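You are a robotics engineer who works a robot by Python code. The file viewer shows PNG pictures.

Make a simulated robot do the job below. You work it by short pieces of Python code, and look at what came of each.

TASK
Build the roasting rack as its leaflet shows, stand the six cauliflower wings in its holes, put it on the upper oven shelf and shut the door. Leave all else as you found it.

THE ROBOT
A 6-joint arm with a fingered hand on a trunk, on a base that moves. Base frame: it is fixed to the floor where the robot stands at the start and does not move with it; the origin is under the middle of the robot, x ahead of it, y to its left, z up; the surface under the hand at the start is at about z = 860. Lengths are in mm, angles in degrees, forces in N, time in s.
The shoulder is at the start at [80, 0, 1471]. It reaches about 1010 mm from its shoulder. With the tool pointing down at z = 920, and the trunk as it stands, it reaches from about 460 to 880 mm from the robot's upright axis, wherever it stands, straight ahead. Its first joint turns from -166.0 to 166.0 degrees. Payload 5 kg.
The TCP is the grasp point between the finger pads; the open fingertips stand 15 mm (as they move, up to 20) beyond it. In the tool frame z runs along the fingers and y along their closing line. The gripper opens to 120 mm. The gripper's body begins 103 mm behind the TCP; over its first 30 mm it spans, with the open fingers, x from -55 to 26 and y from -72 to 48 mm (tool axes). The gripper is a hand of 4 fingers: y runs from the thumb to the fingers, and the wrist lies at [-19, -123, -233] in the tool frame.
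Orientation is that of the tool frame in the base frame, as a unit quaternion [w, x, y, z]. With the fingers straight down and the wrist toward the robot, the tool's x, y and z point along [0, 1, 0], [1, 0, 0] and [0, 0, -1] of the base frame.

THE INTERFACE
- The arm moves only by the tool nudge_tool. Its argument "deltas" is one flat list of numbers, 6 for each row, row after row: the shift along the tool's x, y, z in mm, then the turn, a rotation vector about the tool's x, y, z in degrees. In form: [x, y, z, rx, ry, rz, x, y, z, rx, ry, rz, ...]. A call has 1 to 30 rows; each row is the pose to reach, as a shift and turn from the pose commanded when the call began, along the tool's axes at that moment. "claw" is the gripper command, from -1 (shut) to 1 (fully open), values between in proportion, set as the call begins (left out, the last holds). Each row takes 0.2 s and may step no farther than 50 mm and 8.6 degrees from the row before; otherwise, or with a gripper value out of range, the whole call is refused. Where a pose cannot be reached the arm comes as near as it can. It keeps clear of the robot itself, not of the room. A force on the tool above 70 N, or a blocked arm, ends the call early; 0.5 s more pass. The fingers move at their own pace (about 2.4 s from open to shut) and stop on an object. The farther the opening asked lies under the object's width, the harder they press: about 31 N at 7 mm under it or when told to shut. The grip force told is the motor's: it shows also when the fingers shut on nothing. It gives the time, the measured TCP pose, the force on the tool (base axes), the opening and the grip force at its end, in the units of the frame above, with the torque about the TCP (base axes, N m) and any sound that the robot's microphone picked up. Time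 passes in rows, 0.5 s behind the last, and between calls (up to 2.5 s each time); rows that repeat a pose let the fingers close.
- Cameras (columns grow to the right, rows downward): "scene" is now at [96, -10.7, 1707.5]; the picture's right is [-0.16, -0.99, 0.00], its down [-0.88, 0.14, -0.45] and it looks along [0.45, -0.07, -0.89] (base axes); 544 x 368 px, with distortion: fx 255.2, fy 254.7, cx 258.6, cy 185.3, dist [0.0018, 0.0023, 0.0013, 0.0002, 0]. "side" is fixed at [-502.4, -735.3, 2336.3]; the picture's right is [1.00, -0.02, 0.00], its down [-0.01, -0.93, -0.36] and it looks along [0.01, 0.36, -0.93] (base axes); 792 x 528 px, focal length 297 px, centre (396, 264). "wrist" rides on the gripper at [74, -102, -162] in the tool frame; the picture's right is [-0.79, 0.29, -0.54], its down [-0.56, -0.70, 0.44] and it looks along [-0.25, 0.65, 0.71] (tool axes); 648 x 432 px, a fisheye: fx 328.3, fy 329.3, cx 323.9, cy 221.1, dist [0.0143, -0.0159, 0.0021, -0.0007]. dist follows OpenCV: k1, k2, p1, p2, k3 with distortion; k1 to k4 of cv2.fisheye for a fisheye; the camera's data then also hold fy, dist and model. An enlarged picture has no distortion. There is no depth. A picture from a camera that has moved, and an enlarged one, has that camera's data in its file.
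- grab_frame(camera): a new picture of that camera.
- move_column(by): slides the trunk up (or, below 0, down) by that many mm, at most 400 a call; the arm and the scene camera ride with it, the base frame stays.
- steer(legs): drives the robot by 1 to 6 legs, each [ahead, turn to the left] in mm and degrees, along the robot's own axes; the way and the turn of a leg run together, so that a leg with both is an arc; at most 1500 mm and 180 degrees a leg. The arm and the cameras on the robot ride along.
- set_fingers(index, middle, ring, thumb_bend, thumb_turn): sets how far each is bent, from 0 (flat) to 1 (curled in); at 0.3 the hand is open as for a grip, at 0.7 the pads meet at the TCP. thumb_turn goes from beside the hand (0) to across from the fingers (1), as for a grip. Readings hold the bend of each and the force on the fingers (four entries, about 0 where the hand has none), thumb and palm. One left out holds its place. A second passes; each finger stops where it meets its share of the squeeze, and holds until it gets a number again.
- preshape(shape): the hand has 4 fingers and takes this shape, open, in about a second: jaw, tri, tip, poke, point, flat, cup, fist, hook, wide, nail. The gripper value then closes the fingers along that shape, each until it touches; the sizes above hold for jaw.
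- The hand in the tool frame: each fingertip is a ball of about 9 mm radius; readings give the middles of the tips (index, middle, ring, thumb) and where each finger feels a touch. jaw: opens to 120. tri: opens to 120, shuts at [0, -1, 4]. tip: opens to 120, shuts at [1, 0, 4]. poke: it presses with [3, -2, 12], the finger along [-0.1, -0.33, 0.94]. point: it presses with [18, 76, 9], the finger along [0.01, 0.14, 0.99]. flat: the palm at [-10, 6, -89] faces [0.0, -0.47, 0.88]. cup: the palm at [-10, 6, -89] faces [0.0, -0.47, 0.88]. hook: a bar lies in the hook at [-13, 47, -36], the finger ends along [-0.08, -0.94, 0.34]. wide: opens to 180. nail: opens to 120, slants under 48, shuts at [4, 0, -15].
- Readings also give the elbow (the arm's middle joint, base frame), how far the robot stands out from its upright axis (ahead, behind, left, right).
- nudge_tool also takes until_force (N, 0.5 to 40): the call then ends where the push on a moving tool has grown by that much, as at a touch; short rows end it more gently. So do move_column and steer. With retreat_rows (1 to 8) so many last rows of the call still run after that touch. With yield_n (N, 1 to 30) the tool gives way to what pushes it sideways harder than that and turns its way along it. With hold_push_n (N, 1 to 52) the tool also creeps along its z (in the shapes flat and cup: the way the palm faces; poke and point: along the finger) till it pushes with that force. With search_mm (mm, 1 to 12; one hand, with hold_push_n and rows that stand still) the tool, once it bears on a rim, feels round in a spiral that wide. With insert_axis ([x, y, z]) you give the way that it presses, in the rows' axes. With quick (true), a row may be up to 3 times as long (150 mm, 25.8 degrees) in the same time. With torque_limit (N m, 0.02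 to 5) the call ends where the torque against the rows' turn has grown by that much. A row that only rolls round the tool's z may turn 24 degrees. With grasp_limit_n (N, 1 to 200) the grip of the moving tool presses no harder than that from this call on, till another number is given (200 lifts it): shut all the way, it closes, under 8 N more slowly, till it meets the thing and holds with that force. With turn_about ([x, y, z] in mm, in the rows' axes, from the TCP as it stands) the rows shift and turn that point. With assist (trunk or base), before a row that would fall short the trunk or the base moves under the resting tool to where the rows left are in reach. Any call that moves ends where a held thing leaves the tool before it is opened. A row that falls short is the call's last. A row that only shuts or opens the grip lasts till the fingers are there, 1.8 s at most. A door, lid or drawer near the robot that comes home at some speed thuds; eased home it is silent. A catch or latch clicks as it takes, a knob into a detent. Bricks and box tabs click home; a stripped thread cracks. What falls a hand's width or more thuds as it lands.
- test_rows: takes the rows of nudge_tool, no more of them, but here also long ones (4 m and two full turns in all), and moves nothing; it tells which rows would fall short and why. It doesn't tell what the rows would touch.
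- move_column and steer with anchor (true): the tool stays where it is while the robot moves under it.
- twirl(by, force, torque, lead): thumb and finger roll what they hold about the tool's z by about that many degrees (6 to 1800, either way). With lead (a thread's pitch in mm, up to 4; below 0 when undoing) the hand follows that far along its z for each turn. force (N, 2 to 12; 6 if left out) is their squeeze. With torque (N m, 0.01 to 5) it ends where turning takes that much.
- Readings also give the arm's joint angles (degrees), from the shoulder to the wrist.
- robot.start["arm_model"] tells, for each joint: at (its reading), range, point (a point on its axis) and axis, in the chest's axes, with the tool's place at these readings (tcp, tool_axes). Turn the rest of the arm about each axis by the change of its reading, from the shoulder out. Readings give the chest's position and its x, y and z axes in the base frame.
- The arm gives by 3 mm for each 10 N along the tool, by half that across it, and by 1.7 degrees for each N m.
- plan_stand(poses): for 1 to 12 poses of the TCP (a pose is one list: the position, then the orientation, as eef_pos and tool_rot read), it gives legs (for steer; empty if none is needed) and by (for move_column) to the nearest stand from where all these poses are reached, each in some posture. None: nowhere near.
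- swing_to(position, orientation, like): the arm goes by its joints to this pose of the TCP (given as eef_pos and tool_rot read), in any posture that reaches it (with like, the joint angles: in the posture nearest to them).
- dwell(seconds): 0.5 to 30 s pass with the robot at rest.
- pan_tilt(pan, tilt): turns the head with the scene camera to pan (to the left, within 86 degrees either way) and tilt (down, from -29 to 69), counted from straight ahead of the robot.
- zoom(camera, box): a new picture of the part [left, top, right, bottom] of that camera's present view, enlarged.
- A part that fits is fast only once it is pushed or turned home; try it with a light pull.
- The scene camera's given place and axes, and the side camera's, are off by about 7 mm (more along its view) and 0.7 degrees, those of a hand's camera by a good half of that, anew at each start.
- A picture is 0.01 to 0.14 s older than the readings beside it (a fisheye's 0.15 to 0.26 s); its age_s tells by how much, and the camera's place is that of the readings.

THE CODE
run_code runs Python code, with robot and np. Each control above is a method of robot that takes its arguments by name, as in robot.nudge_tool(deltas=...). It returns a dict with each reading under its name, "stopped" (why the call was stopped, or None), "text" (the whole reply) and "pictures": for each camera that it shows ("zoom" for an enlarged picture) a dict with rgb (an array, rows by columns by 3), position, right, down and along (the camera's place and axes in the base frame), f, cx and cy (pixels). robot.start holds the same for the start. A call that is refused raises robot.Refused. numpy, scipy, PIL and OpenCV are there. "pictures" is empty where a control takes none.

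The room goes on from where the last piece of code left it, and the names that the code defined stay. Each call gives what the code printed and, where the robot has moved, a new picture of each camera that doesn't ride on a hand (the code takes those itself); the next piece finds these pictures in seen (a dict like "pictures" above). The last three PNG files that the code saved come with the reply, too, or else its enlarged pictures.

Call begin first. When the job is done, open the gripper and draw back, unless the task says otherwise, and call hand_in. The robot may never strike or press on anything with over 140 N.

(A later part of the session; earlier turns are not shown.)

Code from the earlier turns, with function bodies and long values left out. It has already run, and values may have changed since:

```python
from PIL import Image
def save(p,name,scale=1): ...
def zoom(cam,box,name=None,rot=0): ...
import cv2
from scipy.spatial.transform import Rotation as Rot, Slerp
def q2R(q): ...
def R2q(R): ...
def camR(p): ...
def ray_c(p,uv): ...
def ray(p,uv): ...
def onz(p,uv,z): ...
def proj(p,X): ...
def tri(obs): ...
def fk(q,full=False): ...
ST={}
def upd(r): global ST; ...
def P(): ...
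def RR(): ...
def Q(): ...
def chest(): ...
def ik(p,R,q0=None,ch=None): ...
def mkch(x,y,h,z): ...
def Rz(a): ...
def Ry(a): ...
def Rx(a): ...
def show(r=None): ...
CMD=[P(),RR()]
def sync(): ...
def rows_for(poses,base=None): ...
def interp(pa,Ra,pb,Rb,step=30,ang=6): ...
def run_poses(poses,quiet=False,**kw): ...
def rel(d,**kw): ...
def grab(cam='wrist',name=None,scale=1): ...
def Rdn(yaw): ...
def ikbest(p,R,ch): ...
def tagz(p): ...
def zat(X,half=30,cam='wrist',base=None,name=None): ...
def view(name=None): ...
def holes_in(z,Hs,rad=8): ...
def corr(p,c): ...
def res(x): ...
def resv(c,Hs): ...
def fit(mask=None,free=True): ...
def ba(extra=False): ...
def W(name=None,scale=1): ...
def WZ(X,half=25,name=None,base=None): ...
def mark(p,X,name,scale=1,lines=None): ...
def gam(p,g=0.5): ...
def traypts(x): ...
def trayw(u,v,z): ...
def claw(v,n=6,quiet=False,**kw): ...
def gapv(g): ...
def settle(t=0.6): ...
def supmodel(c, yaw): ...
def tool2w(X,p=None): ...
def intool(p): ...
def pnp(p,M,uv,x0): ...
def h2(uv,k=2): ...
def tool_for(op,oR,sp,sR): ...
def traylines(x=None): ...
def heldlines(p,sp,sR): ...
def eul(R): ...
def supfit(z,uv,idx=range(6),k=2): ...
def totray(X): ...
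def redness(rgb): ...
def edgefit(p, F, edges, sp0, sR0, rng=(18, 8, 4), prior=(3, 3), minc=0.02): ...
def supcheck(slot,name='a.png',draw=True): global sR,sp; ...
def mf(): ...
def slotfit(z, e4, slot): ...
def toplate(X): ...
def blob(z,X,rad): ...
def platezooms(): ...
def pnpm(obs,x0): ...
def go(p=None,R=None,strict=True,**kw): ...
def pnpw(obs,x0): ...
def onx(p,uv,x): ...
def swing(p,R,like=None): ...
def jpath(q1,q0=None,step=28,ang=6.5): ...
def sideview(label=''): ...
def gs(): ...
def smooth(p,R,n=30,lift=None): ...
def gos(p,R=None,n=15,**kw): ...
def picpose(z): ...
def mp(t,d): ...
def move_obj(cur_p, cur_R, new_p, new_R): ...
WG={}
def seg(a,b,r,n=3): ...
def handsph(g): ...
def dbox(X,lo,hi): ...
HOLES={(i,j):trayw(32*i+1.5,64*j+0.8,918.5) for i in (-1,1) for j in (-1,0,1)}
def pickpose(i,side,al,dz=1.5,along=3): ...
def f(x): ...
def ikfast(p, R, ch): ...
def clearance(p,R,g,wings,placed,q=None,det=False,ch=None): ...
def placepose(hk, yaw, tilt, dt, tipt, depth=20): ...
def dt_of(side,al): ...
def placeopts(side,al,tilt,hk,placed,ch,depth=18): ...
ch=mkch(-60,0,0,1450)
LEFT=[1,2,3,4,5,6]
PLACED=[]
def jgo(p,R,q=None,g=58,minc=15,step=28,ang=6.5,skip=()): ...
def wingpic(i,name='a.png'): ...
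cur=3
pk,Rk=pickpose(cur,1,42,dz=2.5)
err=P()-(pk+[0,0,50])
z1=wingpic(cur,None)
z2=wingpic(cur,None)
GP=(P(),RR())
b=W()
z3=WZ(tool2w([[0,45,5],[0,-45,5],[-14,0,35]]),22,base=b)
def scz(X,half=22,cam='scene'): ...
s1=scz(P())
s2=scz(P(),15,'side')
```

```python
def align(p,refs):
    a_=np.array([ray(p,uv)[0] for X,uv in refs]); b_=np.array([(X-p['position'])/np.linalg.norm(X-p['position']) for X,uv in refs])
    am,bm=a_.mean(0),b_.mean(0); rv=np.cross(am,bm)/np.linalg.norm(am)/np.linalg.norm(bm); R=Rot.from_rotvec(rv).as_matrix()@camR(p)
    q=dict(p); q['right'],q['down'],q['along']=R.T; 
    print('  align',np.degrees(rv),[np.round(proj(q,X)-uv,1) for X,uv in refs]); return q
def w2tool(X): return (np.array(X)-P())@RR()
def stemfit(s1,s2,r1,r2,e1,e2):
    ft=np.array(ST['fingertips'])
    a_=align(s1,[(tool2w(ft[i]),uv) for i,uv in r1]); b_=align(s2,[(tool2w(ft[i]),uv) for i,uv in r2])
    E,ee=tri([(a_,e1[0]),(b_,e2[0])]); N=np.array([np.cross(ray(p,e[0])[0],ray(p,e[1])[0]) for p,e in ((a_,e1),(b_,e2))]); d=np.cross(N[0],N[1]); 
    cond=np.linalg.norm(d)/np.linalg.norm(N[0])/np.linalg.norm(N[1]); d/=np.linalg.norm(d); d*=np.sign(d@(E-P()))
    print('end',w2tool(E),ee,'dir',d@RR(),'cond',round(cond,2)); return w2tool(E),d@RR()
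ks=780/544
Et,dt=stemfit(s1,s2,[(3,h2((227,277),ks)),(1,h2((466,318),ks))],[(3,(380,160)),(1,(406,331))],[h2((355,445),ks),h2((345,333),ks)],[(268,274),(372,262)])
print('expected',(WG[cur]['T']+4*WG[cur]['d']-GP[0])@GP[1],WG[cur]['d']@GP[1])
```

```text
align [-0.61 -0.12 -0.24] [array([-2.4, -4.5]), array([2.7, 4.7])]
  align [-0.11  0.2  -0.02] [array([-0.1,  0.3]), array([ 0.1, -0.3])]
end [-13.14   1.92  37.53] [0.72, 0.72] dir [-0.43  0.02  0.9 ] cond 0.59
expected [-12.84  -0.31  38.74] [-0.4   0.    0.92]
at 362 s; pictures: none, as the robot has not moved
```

```python
LEFT.remove(cur)
def planplace(hk,Et,dt,resid=5,depth=16,yaws=range(-90,91,10),verbose=True):
    out=[]
    for yaw in yaws:
        R0=Rdn(yaw); d0=R0@dt; rv=np.cross(d0,[0,0,-1.]); a_=np.arcsin(np.linalg.norm(rv)); 
        if d0[2]>0: a_=np.pi-a_
        R=Rot.from_rotvec(rv/np.linalg.norm(rv)*max(0,a_-np.radians(resid))).as_matrix()@R0; d=R@dt
        p=HOLES[hk]+d*(depth/abs(d[2]))-R@Et
        q,e=ik(p,R,np.array([10,0,110,yaw*.4,-80,-yaw*.8]))
        if e>1 or q[1]<-15 or abs(q[4])>110 or abs(q[4])<20: continue
        q2,e2=ik(p+[0,0,70],R,q)
        if e2>1 or q2[1]<-15 or abs(q2[4])>113: continue
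        D=clearance(p,R,52,[],PLACED,q,True); pc_=min([v for k_,v in D.items() if k_!='rack']); out.append((yaw,p,R,q2,D['rack'],pc_))
    if verbose: print([(o[0],round(o[4]),round(o[5])) for o in out])
    return out
hk=(-1,1); opts=planplace(hk,(Et+[-12.84,-.31,38.74])/2,dt)
Et=(Et+[-12.84,-.31,38.74])/2
```

```text
[(-80, 3, 62), (-70, 4, 62), (0, 5, 62), (10, 5, 62), (20, 5, 62), (30, 5, 62)]
at 362 s; pictures: none, as the robot has not moved
```

```python
def holepic(hk,name='a.png'):
    b=W(); z=WZ(np.vstack([HOLES[hk],tool2w([[0,35,5],[0,-35,5]])]),25,base=b)
    im=mark(z,np.array([HOLES[hk],tool2w(Et)]),None)
    s1=scz(HOLES[hk]+[0,0,15],20); s2=scz(HOLES[hk]+[0,0,15],14,'side')
    save(np.hstack([im,np.vstack([cv2.resize(s1['rgb'],(486,324)),cv2.resize(s2['rgb'],(486,324))])]),name); return z,s1,s2
o=[o for o in opts if o[0]==10][0]; pl,Rl=o[1],o[2]
rel([0,0,45],step=20)
jgo(pl+[0,0,70],Rl,o[3]); go(pl+[0,0,24],Rl,step=10); settle(); err=P()-(pl+[0,0,24]); print(err); gs()
z,s1,s2=holepic(hk)
```

```text
t 362.9 pos [ 435.4 -357.2 1007.9] F [-0.3 -0.1  0. ] T [-0.02  0.    0.  ] gap 35.7 grip 5.5 q [  22.9   35.3   70.   -56.3 -114.4   32.7] stopped None {}
Traceback (most recent call last):
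  File "code80", line 9, in <module>
    jgo(pl+[0,0,70],Rl,o[3]); go(pl+[0,0,24],Rl,step=10); settle(); err=P()-(pl+[0,0,24]); print(err); gs()
    ~~~^^^^^^^^^^^^^^^^^^^^^
  File "code76", line 11, in jgo
    if c<minc: raise Exception('path clearance %.0f'%c)
               ^^^^^^^^^^^^^^^^^^^^^^^^^^^^^^^^^^^^^^^^
Exception: path clearance -11
at 363 s; pictures: scene, side
```

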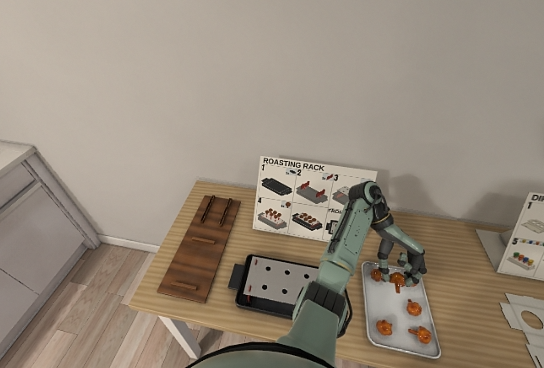

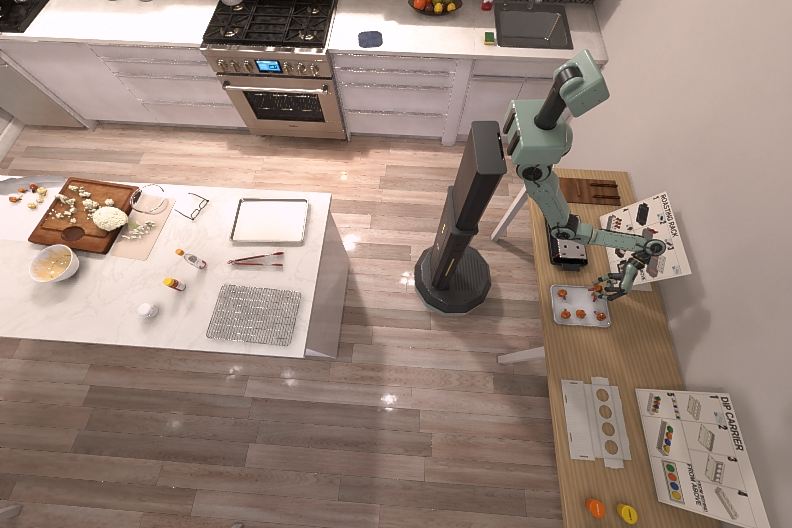

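```python
def trackq(path):
    q=Q(); qs=[]
    for pp_,RR_ in path:
        q2,e=ik(pp_,RR_,q)
        if e>1.5 or np.abs(q2-q).max()>22 or q2[1]<-16: return None
        q=q2; qs.append(q)
    return qs
def tgo(p,R,q=None,g=58,minc=15,step=26,ang=6,held=None):
    p=np.array(p,float); cands=[interp(CMD[0],CMD[1],p,R,step,ang)]
    if q is None: q,e=ikbest(p,R,chest())
    jp=jpath(q,step=step,ang=ang); n=len(jp); dp0=CMD[0]-(chest()[0]+chest()[1]@fk(Q())[0])
    jp=[(pp_+dp0*(1-(k_+1)/n),RR_) for k_,(pp_,RR_) in enumerate(jp)]; jp[-1]=(p,R)
    cands.append([(np.r_[pp_[:2],max(pp_[2],CMD[0][2]+(p[2]-CMD[0][2])*(k_+1)/n)],RR_) for k_,(pp_,RR_) in enumerate(jp)])
    cands.append([(CMD[0]+(p-CMD[0])*(k_+1)/n,RR_) for k_,(pp_,RR_) in enumerate(jp)])
    why=[]
    for path in cands:
        if max(np.linalg.norm(a_[0]-b_[0]) for a_,b_ in zip([CMD]+path,path))>48: why.append('step'); continue
        qs=trackq(path)
        if qs is None: why.append('ik'); continue
        c=min(clearance(pp_,RR_,g,LEFT,PLACED,qq) for (pp_,RR_),qq in zip(path,qs))
        if c<minc: why.append('clear %.0f'%c); continue
        t=robot.test_rows(deltas=rows_for(path[:30]))['text']
        if not t.startswith('every row'): why.append(t); continue
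        r=run_poses(path)
        if r['stopped'] or np.linalg.norm(P()-p)>15: print(r['text'][-300:]); sync(); raise Exception('tgo failed')
        return r
    raise Exception(why)
tgo(pl+[0,0,70],Rl,o[3]); go(pl+[0,0,24],Rl,step=10); settle(); err=P()-(pl+[0,0,24]); print(err); gs()
z,s1,s2=holepic(hk)
```

```text
Traceback (most recent call last):
  File "code81", line 29, in <module>
    tgo(pl+[0,0,70],Rl,o[3]); go(pl+[0,0,24],Rl,step=10); settle(); err=P()-(pl+[0,0,24]); print(err); gs()
    ~~~^^^^^^^^^^^^^^^^^^^^^
  File "code81", line 28, in tgo
    raise Exception(why)
Exception: ['ik', 'ik', 'ik']
at 363 s; pictures: none, as the robot has not moved
```

```python
print(pl,o[3],Q())
for pp_,RR_ in interp(CMD[0],CMD[1],pl+[0,0,70],Rl,60,15): print(pp_,*ik(pp_,RR_))
```

```text
[399.12  22.7  942.78] [  19.11   -4.35  133.19   32.6  -100.54   -7.88] [  22.9   35.3   70.   -56.3 -114.4   32.7]
[ 430.69 -309.71 1006.32] [  20.31   27.28   87.98  -49.83 -114.65   22.67] 2.0440568685786578e-13
[ 426.18 -262.22 1007.24] [  18.35   20.81  102.4   -41.1  -115.     15.7 ] 1.9479644752136613
[ 421.67 -214.74 1008.17] [  17.14   15.26  113.8   -30.6  -115.     11.13] 3.68527585463169
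[ 417.16 -167.25 1009.09] [  16.76   10.71  122.61  -18.73 -115.      7.98] 1.222274408355267
[ 412.65 -119.76 1010.01] [  17.15    6.41  128.93   -5.86 -113.33    5.53] 2.3388822686744935e-13
[ 408.14  -72.27 1010.93] [  18.04    2.26  132.77    7.35 -109.82    2.59] 2.0482075199713584e-13
[ 403.63  -24.78 1011.86] [  18.91   -1.44  134.14   20.29 -105.27   -1.79] 5.1059022657059864e-12
[ 399.12   22.7  1012.78] [  19.1    -4.35  133.17   32.59 -100.53   -7.88] 5.502046839640218e-12
at 363 s; pictures: none, as the robot has not moved
```

```python
def trunk(by):
    r=upd(robot.move_column(by=float(by),anchor=True)); settle(); sync(); print('chest',ST['chest position'],r['stopped'])
trunk(50)
opts=planplace(hk,Et,dt); o=[o for o in opts if o[0]==20][0]; pl,Rl=o[1],o[2]
tgo(pl+[0,0,70],Rl,o[3]); go(pl+[0,0,24],Rl,step=10); settle(); err=P()-(pl+[0,0,24]); print(err); gs()
z,s1,s2=holepic(hk)
```

```text
chest [-61.2, -0.0, 1499.8] None
[(-80, 3, 62), (0, 5, 62), (10, 5, 62), (20, 5, 62), (30, 5, 62), (40, 5, 62)]
t 369.5 pos [ 399.4   24.5 1012.2] F [-0.1 -0.7  0.1] T [0.   0.01 0.01] gap 36.0 grip 5.6 q [ 19.8  -4.2 124.2  36.5 -98.2 -20.6] stopped None {}
t 370.9 pos [400.5  22.4 966.5] F [-0.3  0.2 -0.5] T [-0.03  0.02  0.  ] gap 36.0 grip 5.2 q [ 20.1  -6.4 118.2  36.2 -91.8 -25.5] stopped None {}
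[ 0.97 -0.42  0.02]
   touch [[9.7, 20.0, 4.0], [-9.3, 19.3, 3.5], None, [-0.8, -21.0, 5.3]] ff [2.5, 2.5, 0.0, 0.0, 4.6] gap 36.0
at 371 s; pictures: scene, side, a.png
```

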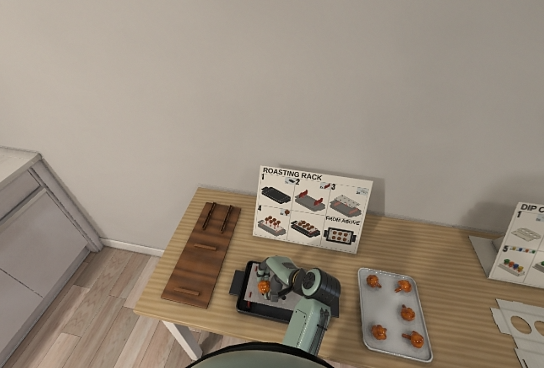

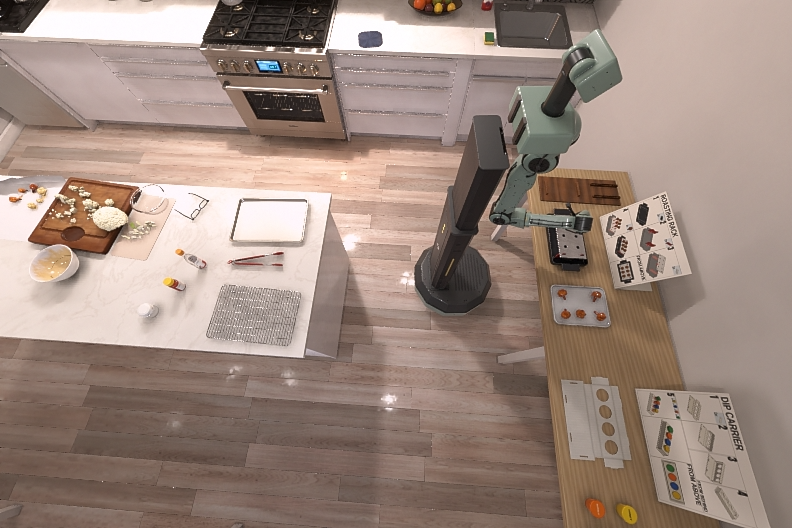

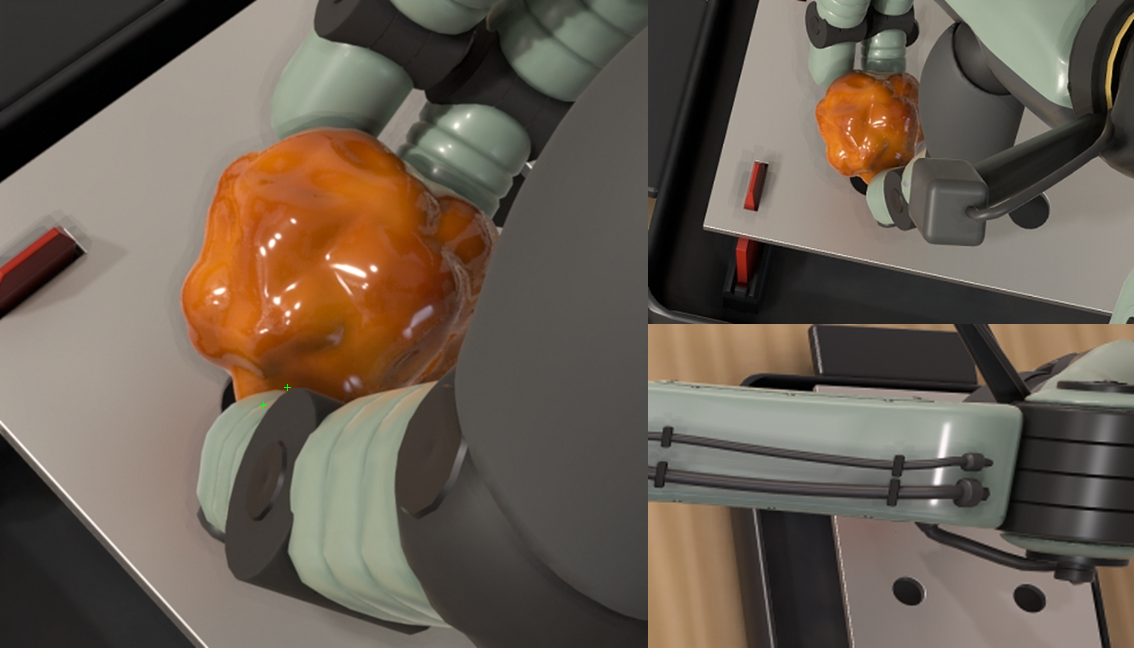

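```python
d=Rl@dt; go(pl-err-d*(18/abs(d[2])),Rl,step=4,quiet=True)
go(pl-err,Rl,step=2,until_force=2.5); settle(); print(P()-pl,mf()); gs()
z,s1,s2=holepic(hk)
```

```text
t 374.7 pos [398.8  22.8 942.8] F [0.3 0.  0.1] T [-0.03  0.01  0.  ] gap 36.0 grip 5.6 q [ 20.1  -7.4 115.1  36.2 -88.5 -27.9] stopped None {}
[-0.53 -0.02  0.12] [-0.39 -0.25 -0.19]
   touch [[9.4, 20.1, 3.4], [-8.9, 19.5, 3.4], None, [-0.4, -20.6, 4.9]] ff [2.5, 2.4, 0.0, 0.0, 4.6] gap 36.0
at 375 s; pictures: scene, side, a.png
```

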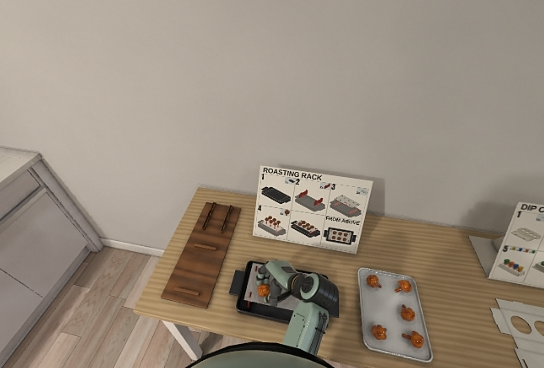

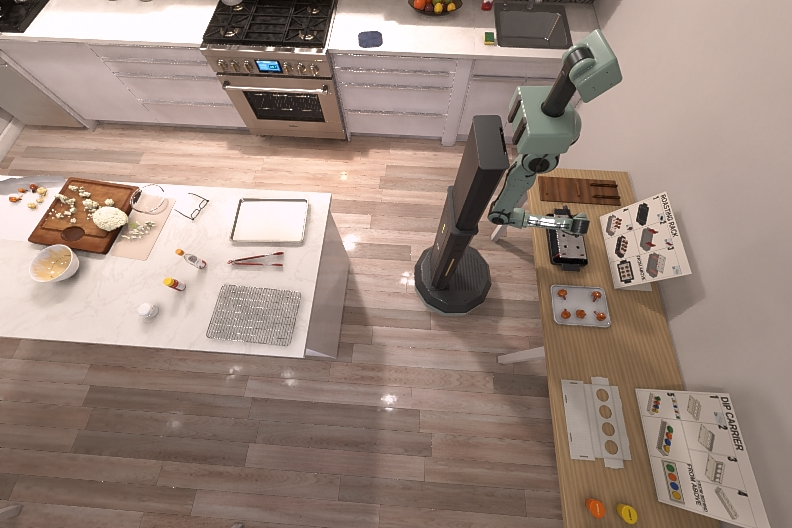

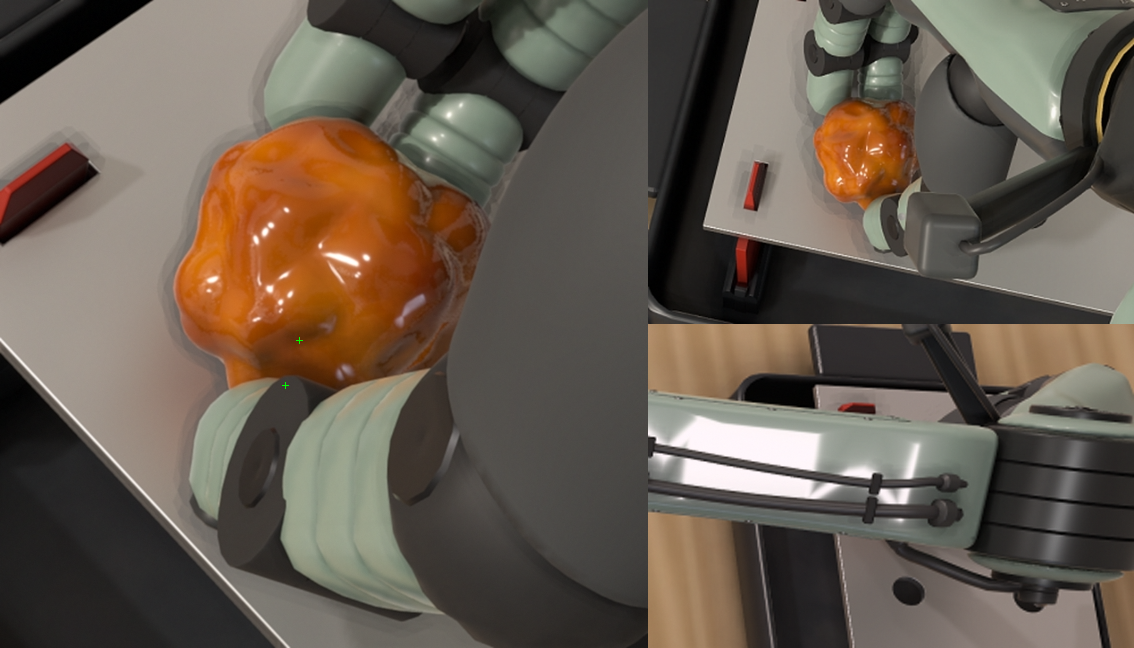

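```python
rel([0,0,-3.5],step=1.5,until_force=2.5)
claw(gapv(53),n=5,quiet=True); gs()
rel([0,0,25],step=6,quiet=True); rel([0,0,50],step=15); PLACED.append(hk)
z,s1,s2=holepic(hk)
for i in LEFT:
    for side,al in ((1,42),(1,35),(-1,25)):
        p,R=pickpose(i,side,al,dz=3); q,e=ikfast(p,R,chest())
        if e<2:
            D=clearance(p,R,56,[j for j in LEFT if j!=i],PLACED,q,True); print(i,side,al,q.round(),{k:round(v) for k,v in D.items() if v<10})
```

```text
t 376.2 pos [400.   24.  939.3] F [-0.5 -0.3  1.1] T [ 0.   -0.04  0.04] gap 36.2 grip 6.0 q [ 20.1  -7.5 114.6  36.2 -88.  -28.2] stopped None {}
   touch [None, [-15.2, 33.9, 15.4], None, None] ff [0.0, 2.0, 0.0, 0.0, 0.0] gap 53.4
t 381.1 pos [ 400.9   24.3 1015.5] F [-0.2 -0.3  0.5] T [0.02 0.01 0.  ] gap 53.1 grip 0.1 q [ 19.9  -4.2 124.7  36.5 -98.5 -20.2] stopped None {}
1 1 42 [ 23.  12.  79. -41. -53.  -1.] {'table': 5, 'wrim': -1}
1 1 35 [ 25.  12.  81. -31. -54.  -6.] {'table': 6, 'wrim': -1}
4 -1 25 [ 49.   6.  89. -11. -53.  54.] {'table': 8, 'wrim': 3, 'w6': 5}
5 1 42 [  64.   -9.  102.   46.  -64. -120.] {'table': 4, 'wrim': 1}
5 1 35 [  64.   -5.  102.   43.  -71. -112.] {'table': 5, 'wrim': 2}
5 -1 25 [ 26.   3.  92. -44. -96. 126.] {'table': 7, 'wrim': -1}
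6 -1 25 [ 73.  23.  65.  43. -81. -46.] {'table': 7, 'wrim': 3, 'w4': 4}
at 381 s; pictures: scene, side, a.png
```

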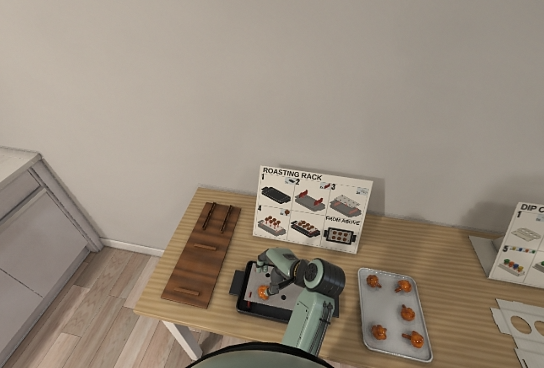

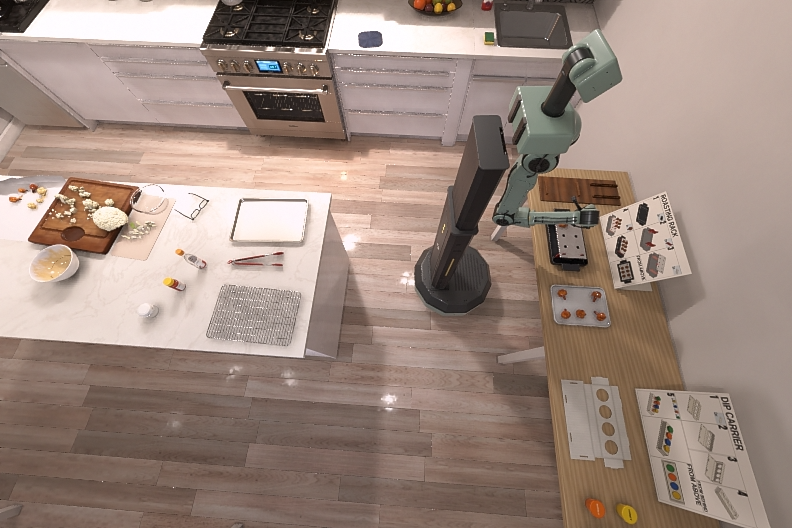

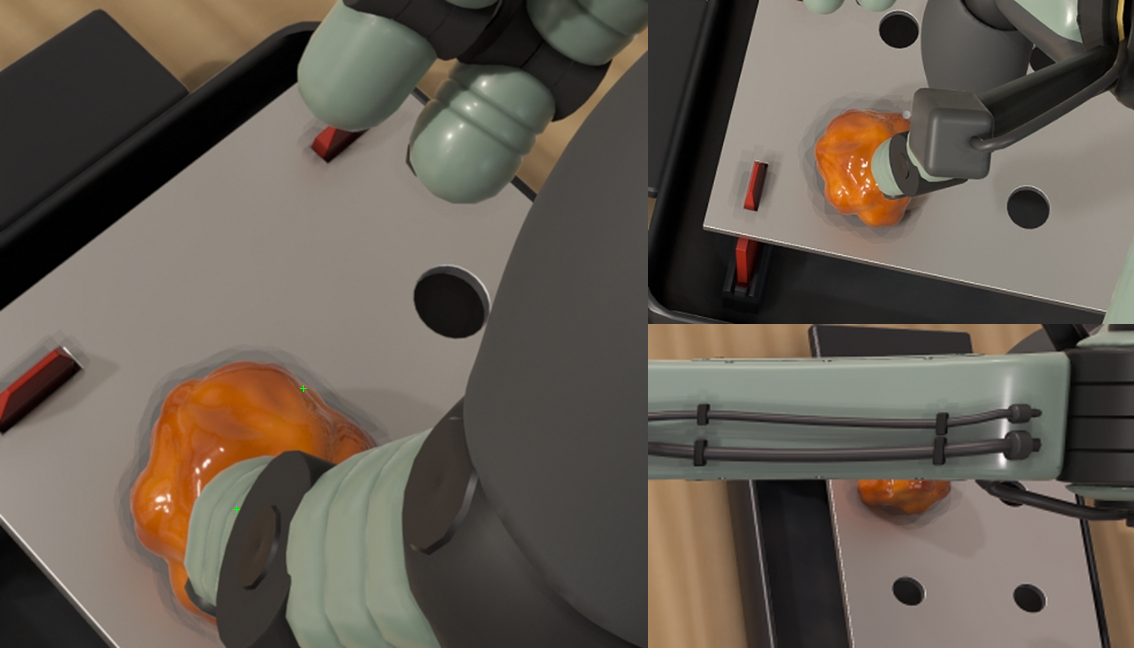

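```python
def pick(i,side,al,dz=2.5,g=56,hi=120,shift=(0,0,0)):
    global cur,GP,Et,dt,s1,s2,z3
    cur=i; pk,Rk=pickpose(i,side,al,dz=dz); pk=pk+shift
    claw(gapv(g),n=2,quiet=True)
    tgo(pk+[0,0,hi],Rk); go(pk+[0,0,45],Rk,step=15,quiet=True); settle(); err=P()-(pk+[0,0,45])
    z0=wingpic(i,None)
    go(pk-err,Rk,step=4,until_force=2.5,quiet=True); settle(); print('at',P()-pk,mf()); gs()
    if P()[2]-pk[2]>4:
        z1=wingpic(i,None); save(np.hstack([mark(z0,np.array([WG[i]['H'],WG[i]['T']]),None),z1['rgb']]),'a.png'); raise Exception('stopped high')
    z1=wingpic(i,None)
    claw(gapv(25),n=9,grasp_limit_n=8,quiet=True); gs()
    GP=(P(),RR()); Et=(WG[i]['T']+4*WG[i]['d']-GP[0])@GP[1]; dt=WG[i]['d']@GP[1]; print('expected',Et,dt)
    rel([0,0,15],step=3,quiet=True); rel([0,0,60],step=12,quiet=True); settle(1); gs()
    b=W(); z3=WZ(tool2w([[0,45,5],[0,-45,5],Et]),22,base=b)
    save(np.hstack([mark(z0,np.array([WG[i]['H'],WG[i]['T']]),None),z1['rgb'],mark(z3,tool2w([Et,Et-dt*25]),None)]),'a.png')
    s1=scz(P()); s2=scz(P(),15,'side'); save(np.hstack([cv2.resize(s1['rgb'],(780,528)),s2['rgb']]),'b.png')
    LEFT.remove(i)
pick(6,-1,25)
```

```text
t 386.1 pos [ 331.9 -450.7 1007.9] F [-0.1 -0.8 -1.4] T [-0.02  0.    0.02] gap 55.3 grip 0.0 q [ 73.2  23.4  84.9  43.  -96.  -32. ] stopped None {}
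at [-0.7  -0.98  1.51] [ 0.1   0.28 -0.13]
   touch None ff [0.1, 0.0, 0.0, 0.0, 0.0] gap 55.3
   touch [[9.0, 20.0, 6.4], [-8.5, 17.8, 4.4], None, [-1.5, -21.5, 5.1]] ff [4.3, 1.9, 0.0, 0.1, 6.0] gap 35.3
expected [23.3   0.31 34.75] [0.66 0.   0.75]
   touch [[8.9, 21.5, 6.8], [-8.2, 17.9, 4.1], None, [-0.9, -21.1, 4.7]] ff [4.3, 2.4, 0.1, 0.1, 6.4] gap 35.1
at 398 s; pictures: scene, side, a.png, b.png
```

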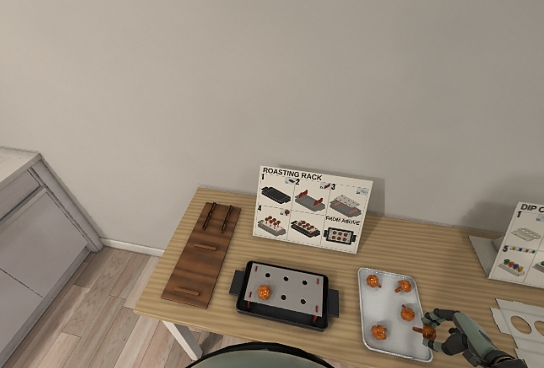

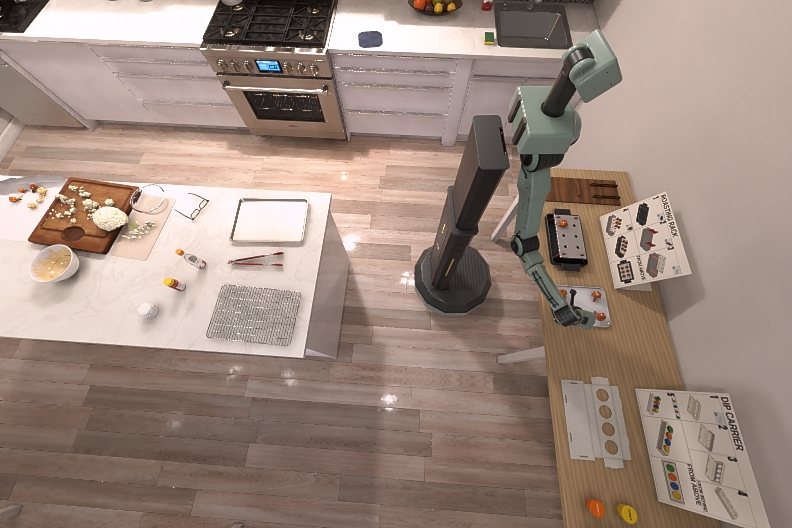

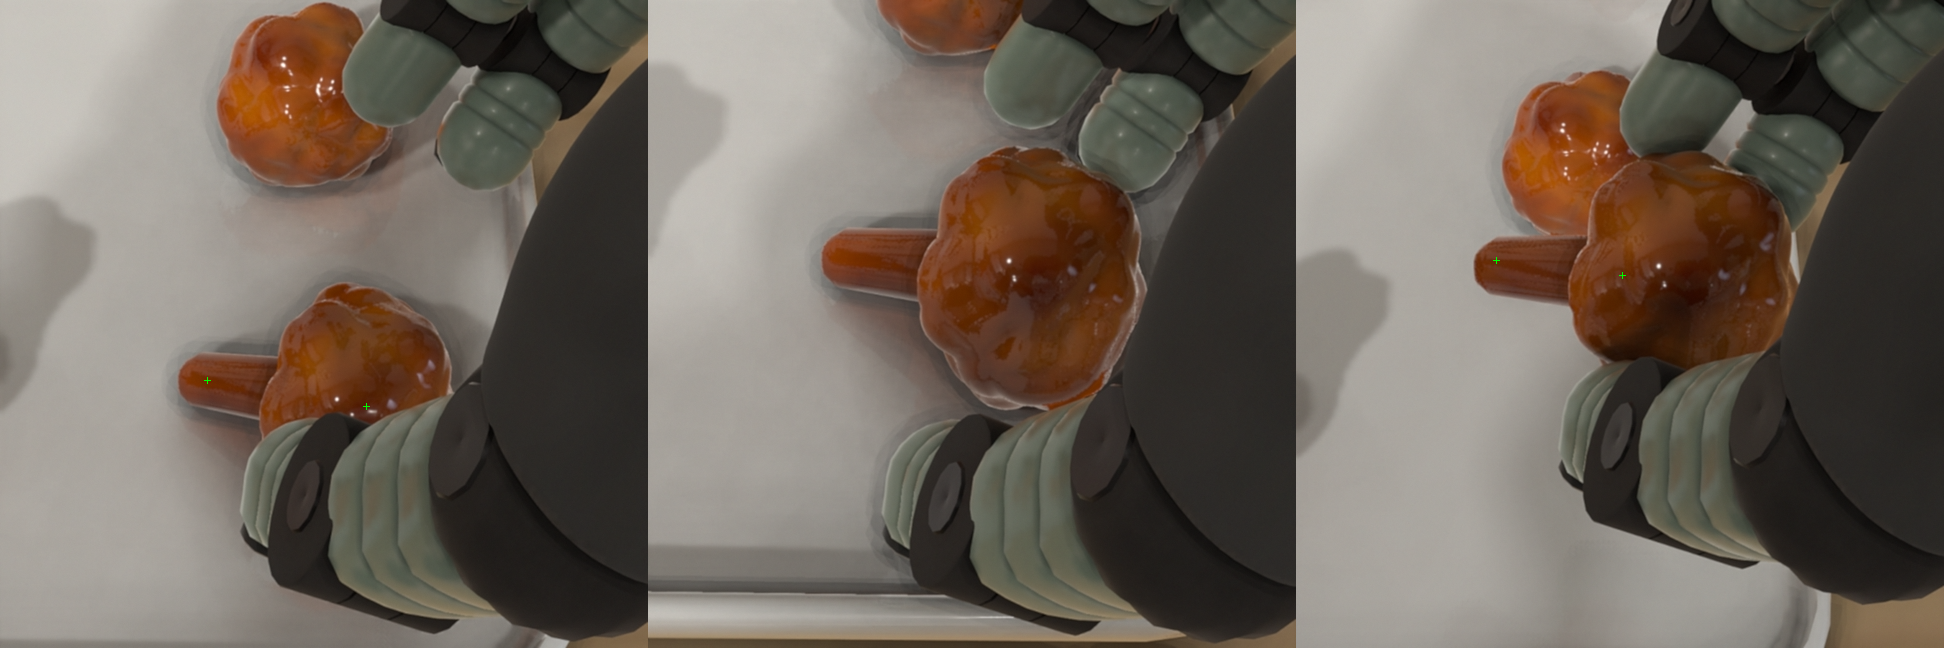

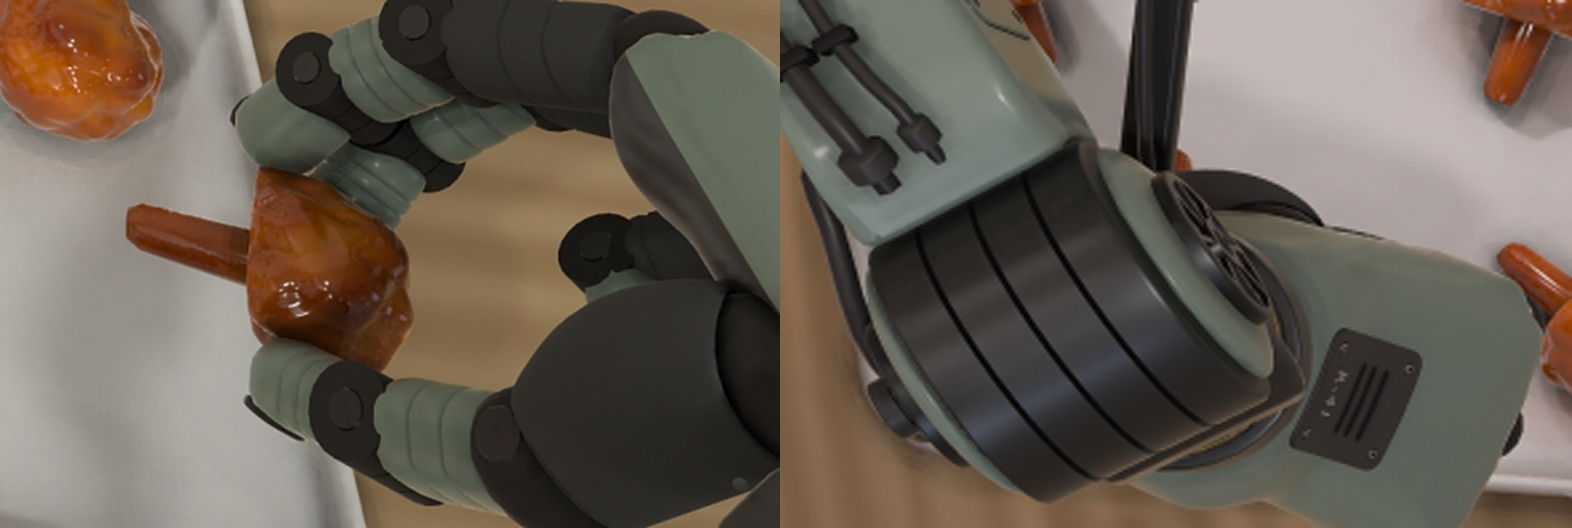

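```python
def place(hk,pref=0,resid=5,depth=16,extra=2.0):
    global pl,Rl,err
    opts=planplace(hk,Et,dt,resid,depth)
    o=max(opts,key=lambda o:min(o[5],9)+min(o[4],3)*.5-abs(o[0]-pref)/30); print('yaw',o[0],o[4],o[5]); pl,Rl=o[1],o[2]
    if o[5]<2: raise Exception('tight')
    if CMD[0][2]<1010: go(np.r_[CMD[0][:2],1012],step=20,quiet=True)
    tgo(pl+[0,0,75],Rl,o[3]); d=Rl@dt
    up=-d*(24/abs(d[2])); go(pl+up,Rl,step=10,quiet=True); settle(); err=P()-(pl+up); gs()
    holepic(hk,'b.png')
    go(pl-err-[0,0,extra],Rl,step=2,until_force=2,quiet=True); settle(); print('at',P()-pl,mf()); gs()
    holepic(hk,'c.png')
def release(hk,g=52):
    claw(gapv(g),n=5,quiet=True); gs()
    rel([0,0,28],step=6,quiet=True); rel([0,0,50],step=15,quiet=True); PLACED.append(hk); settle()
    holepic(hk,'a.png')
hk=(-1,0); place(hk,-10,resid=7,depth=14)
```

```text
[(-40, 7, 19), (-30, 7, 25), (-20, 7, 32), (-10, 7, 35), (80, 7, -3), (90, 7, 0)]
yaw -10 7.212016945001096 34.66085756211368
t 402.9 pos [ 394.8  -35.9 1022. ] F [-0.7 -0.5  0.1] T [-0.01  0.01  0.  ] gap 34.9 grip 8.2 q [-19.5  -8.9 128.5 -43.4 -93.5   4.7] stopped None {}
   touch [[8.4, 21.9, 5.8], [-7.9, 17.9, 3.9], None, [-1.2, -20.7, 4.6]] ff [4.3, 2.3, 0.0, 0.1, 6.2] gap 34.9
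at [ 0.13 -0.31 -0.74] [0.12 0.14 0.13]
   touch [[9.3, 20.6, 6.0], [-7.8, 18.3, 4.2], None, [-1.7, -21.4, 4.4]] ff [4.2, 2.3, 0.1, 0.0, 6.2] gap 34.9
at 409 s; pictures: scene, side, b.png, c.png
```

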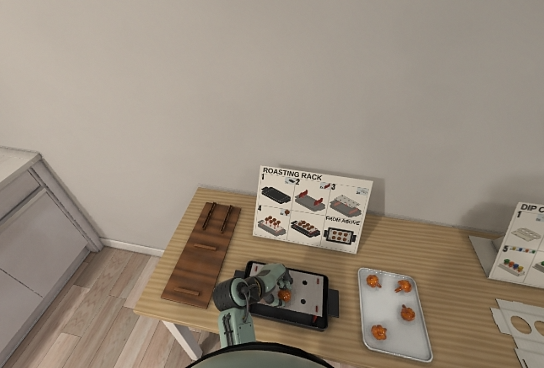

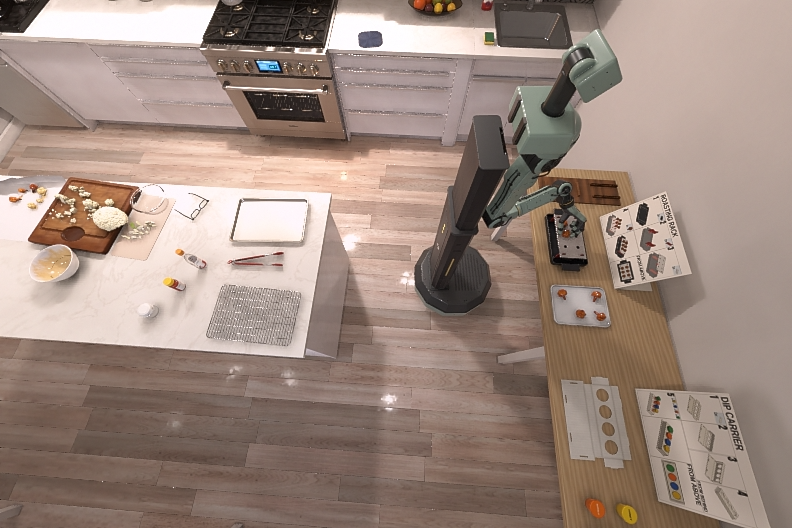

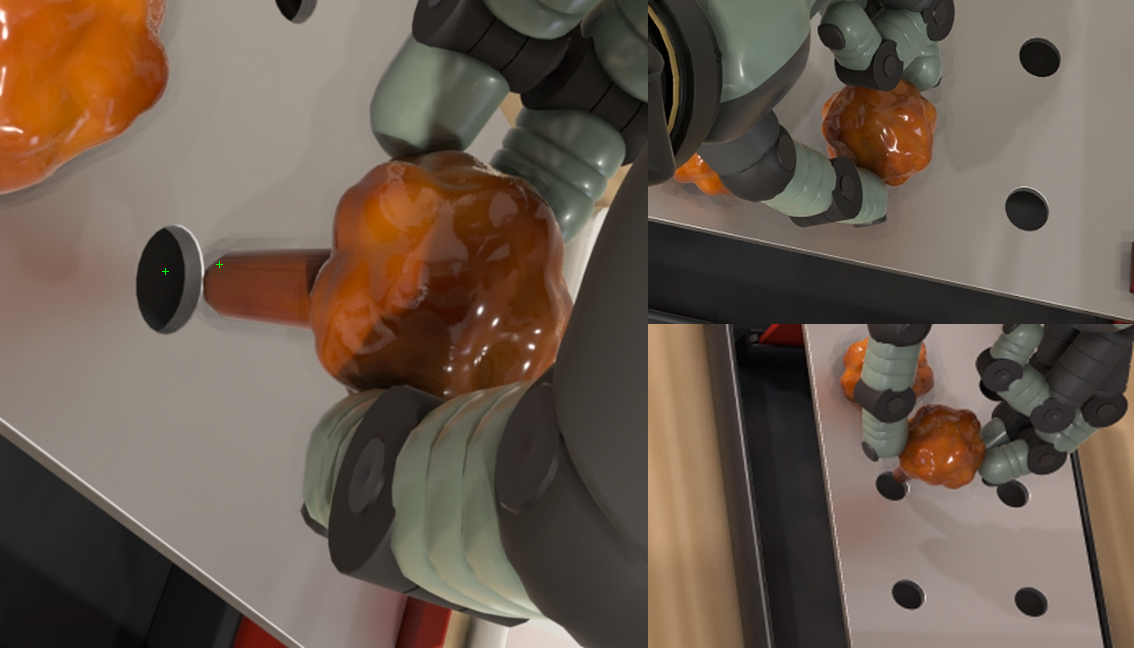

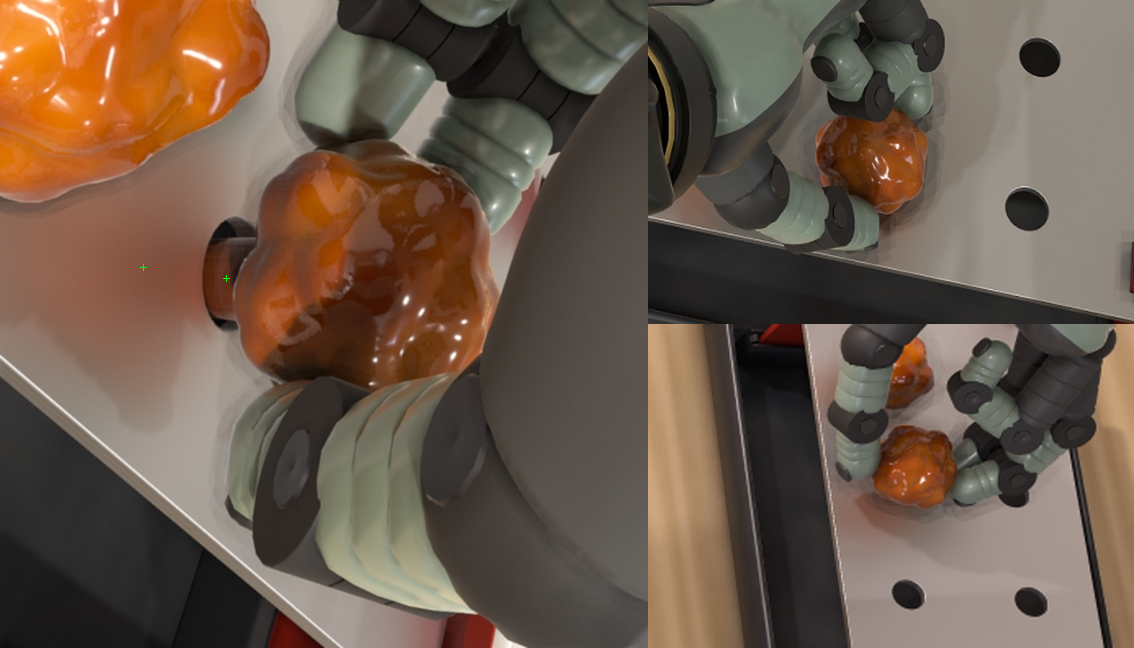

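```python
rel([0,0,-2],step=1,until_force=2,quiet=True); release(hk); import shutil; shutil.copy('a.png','c0.png'); im0=Image.open('c0.png').copy()
pick(4,-1,25); im0.save('c.png')
```

```text
touch None ff [0.1, 0.1, 0.0, 0.0, 0.0] gap 51.5
t 419.9 pos [ 406.2 -447.2 1009.8] F [-0.9  0.2 -0.2] T [-0.02  0.01  0.  ] gap 54.6 grip 0.1 q [ 49.6   8.4 106.9  -9.1 -72.6  49.7] stopped None {}
at [-0.36  0.77  0.06] [ 0.22 -0.04 -0.31]
   touch None ff [0.0, 0.1, 0.0, 0.0, 0.1] gap 54.6
   touch [[6.9, 20.6, 5.4], [-9.1, 18.8, 5.7], None, [-1.7, -21.4, 4.9]] ff [3.6, 4.0, 0.0, 0.0, 7.2] gap 33.1
expected [22.47  0.74 33.23] [ 0.64 -0.    0.77]
   touch [[5.8, 19.9, 4.2], [-9.0, 18.2, 5.7], None, [-2.3, -20.8, 4.7]] ff [4.1, 4.5, 0.1, 0.0, 7.1] gap 32.2
at 432 s; pictures: scene, side, a.png, b.png, c.png
```

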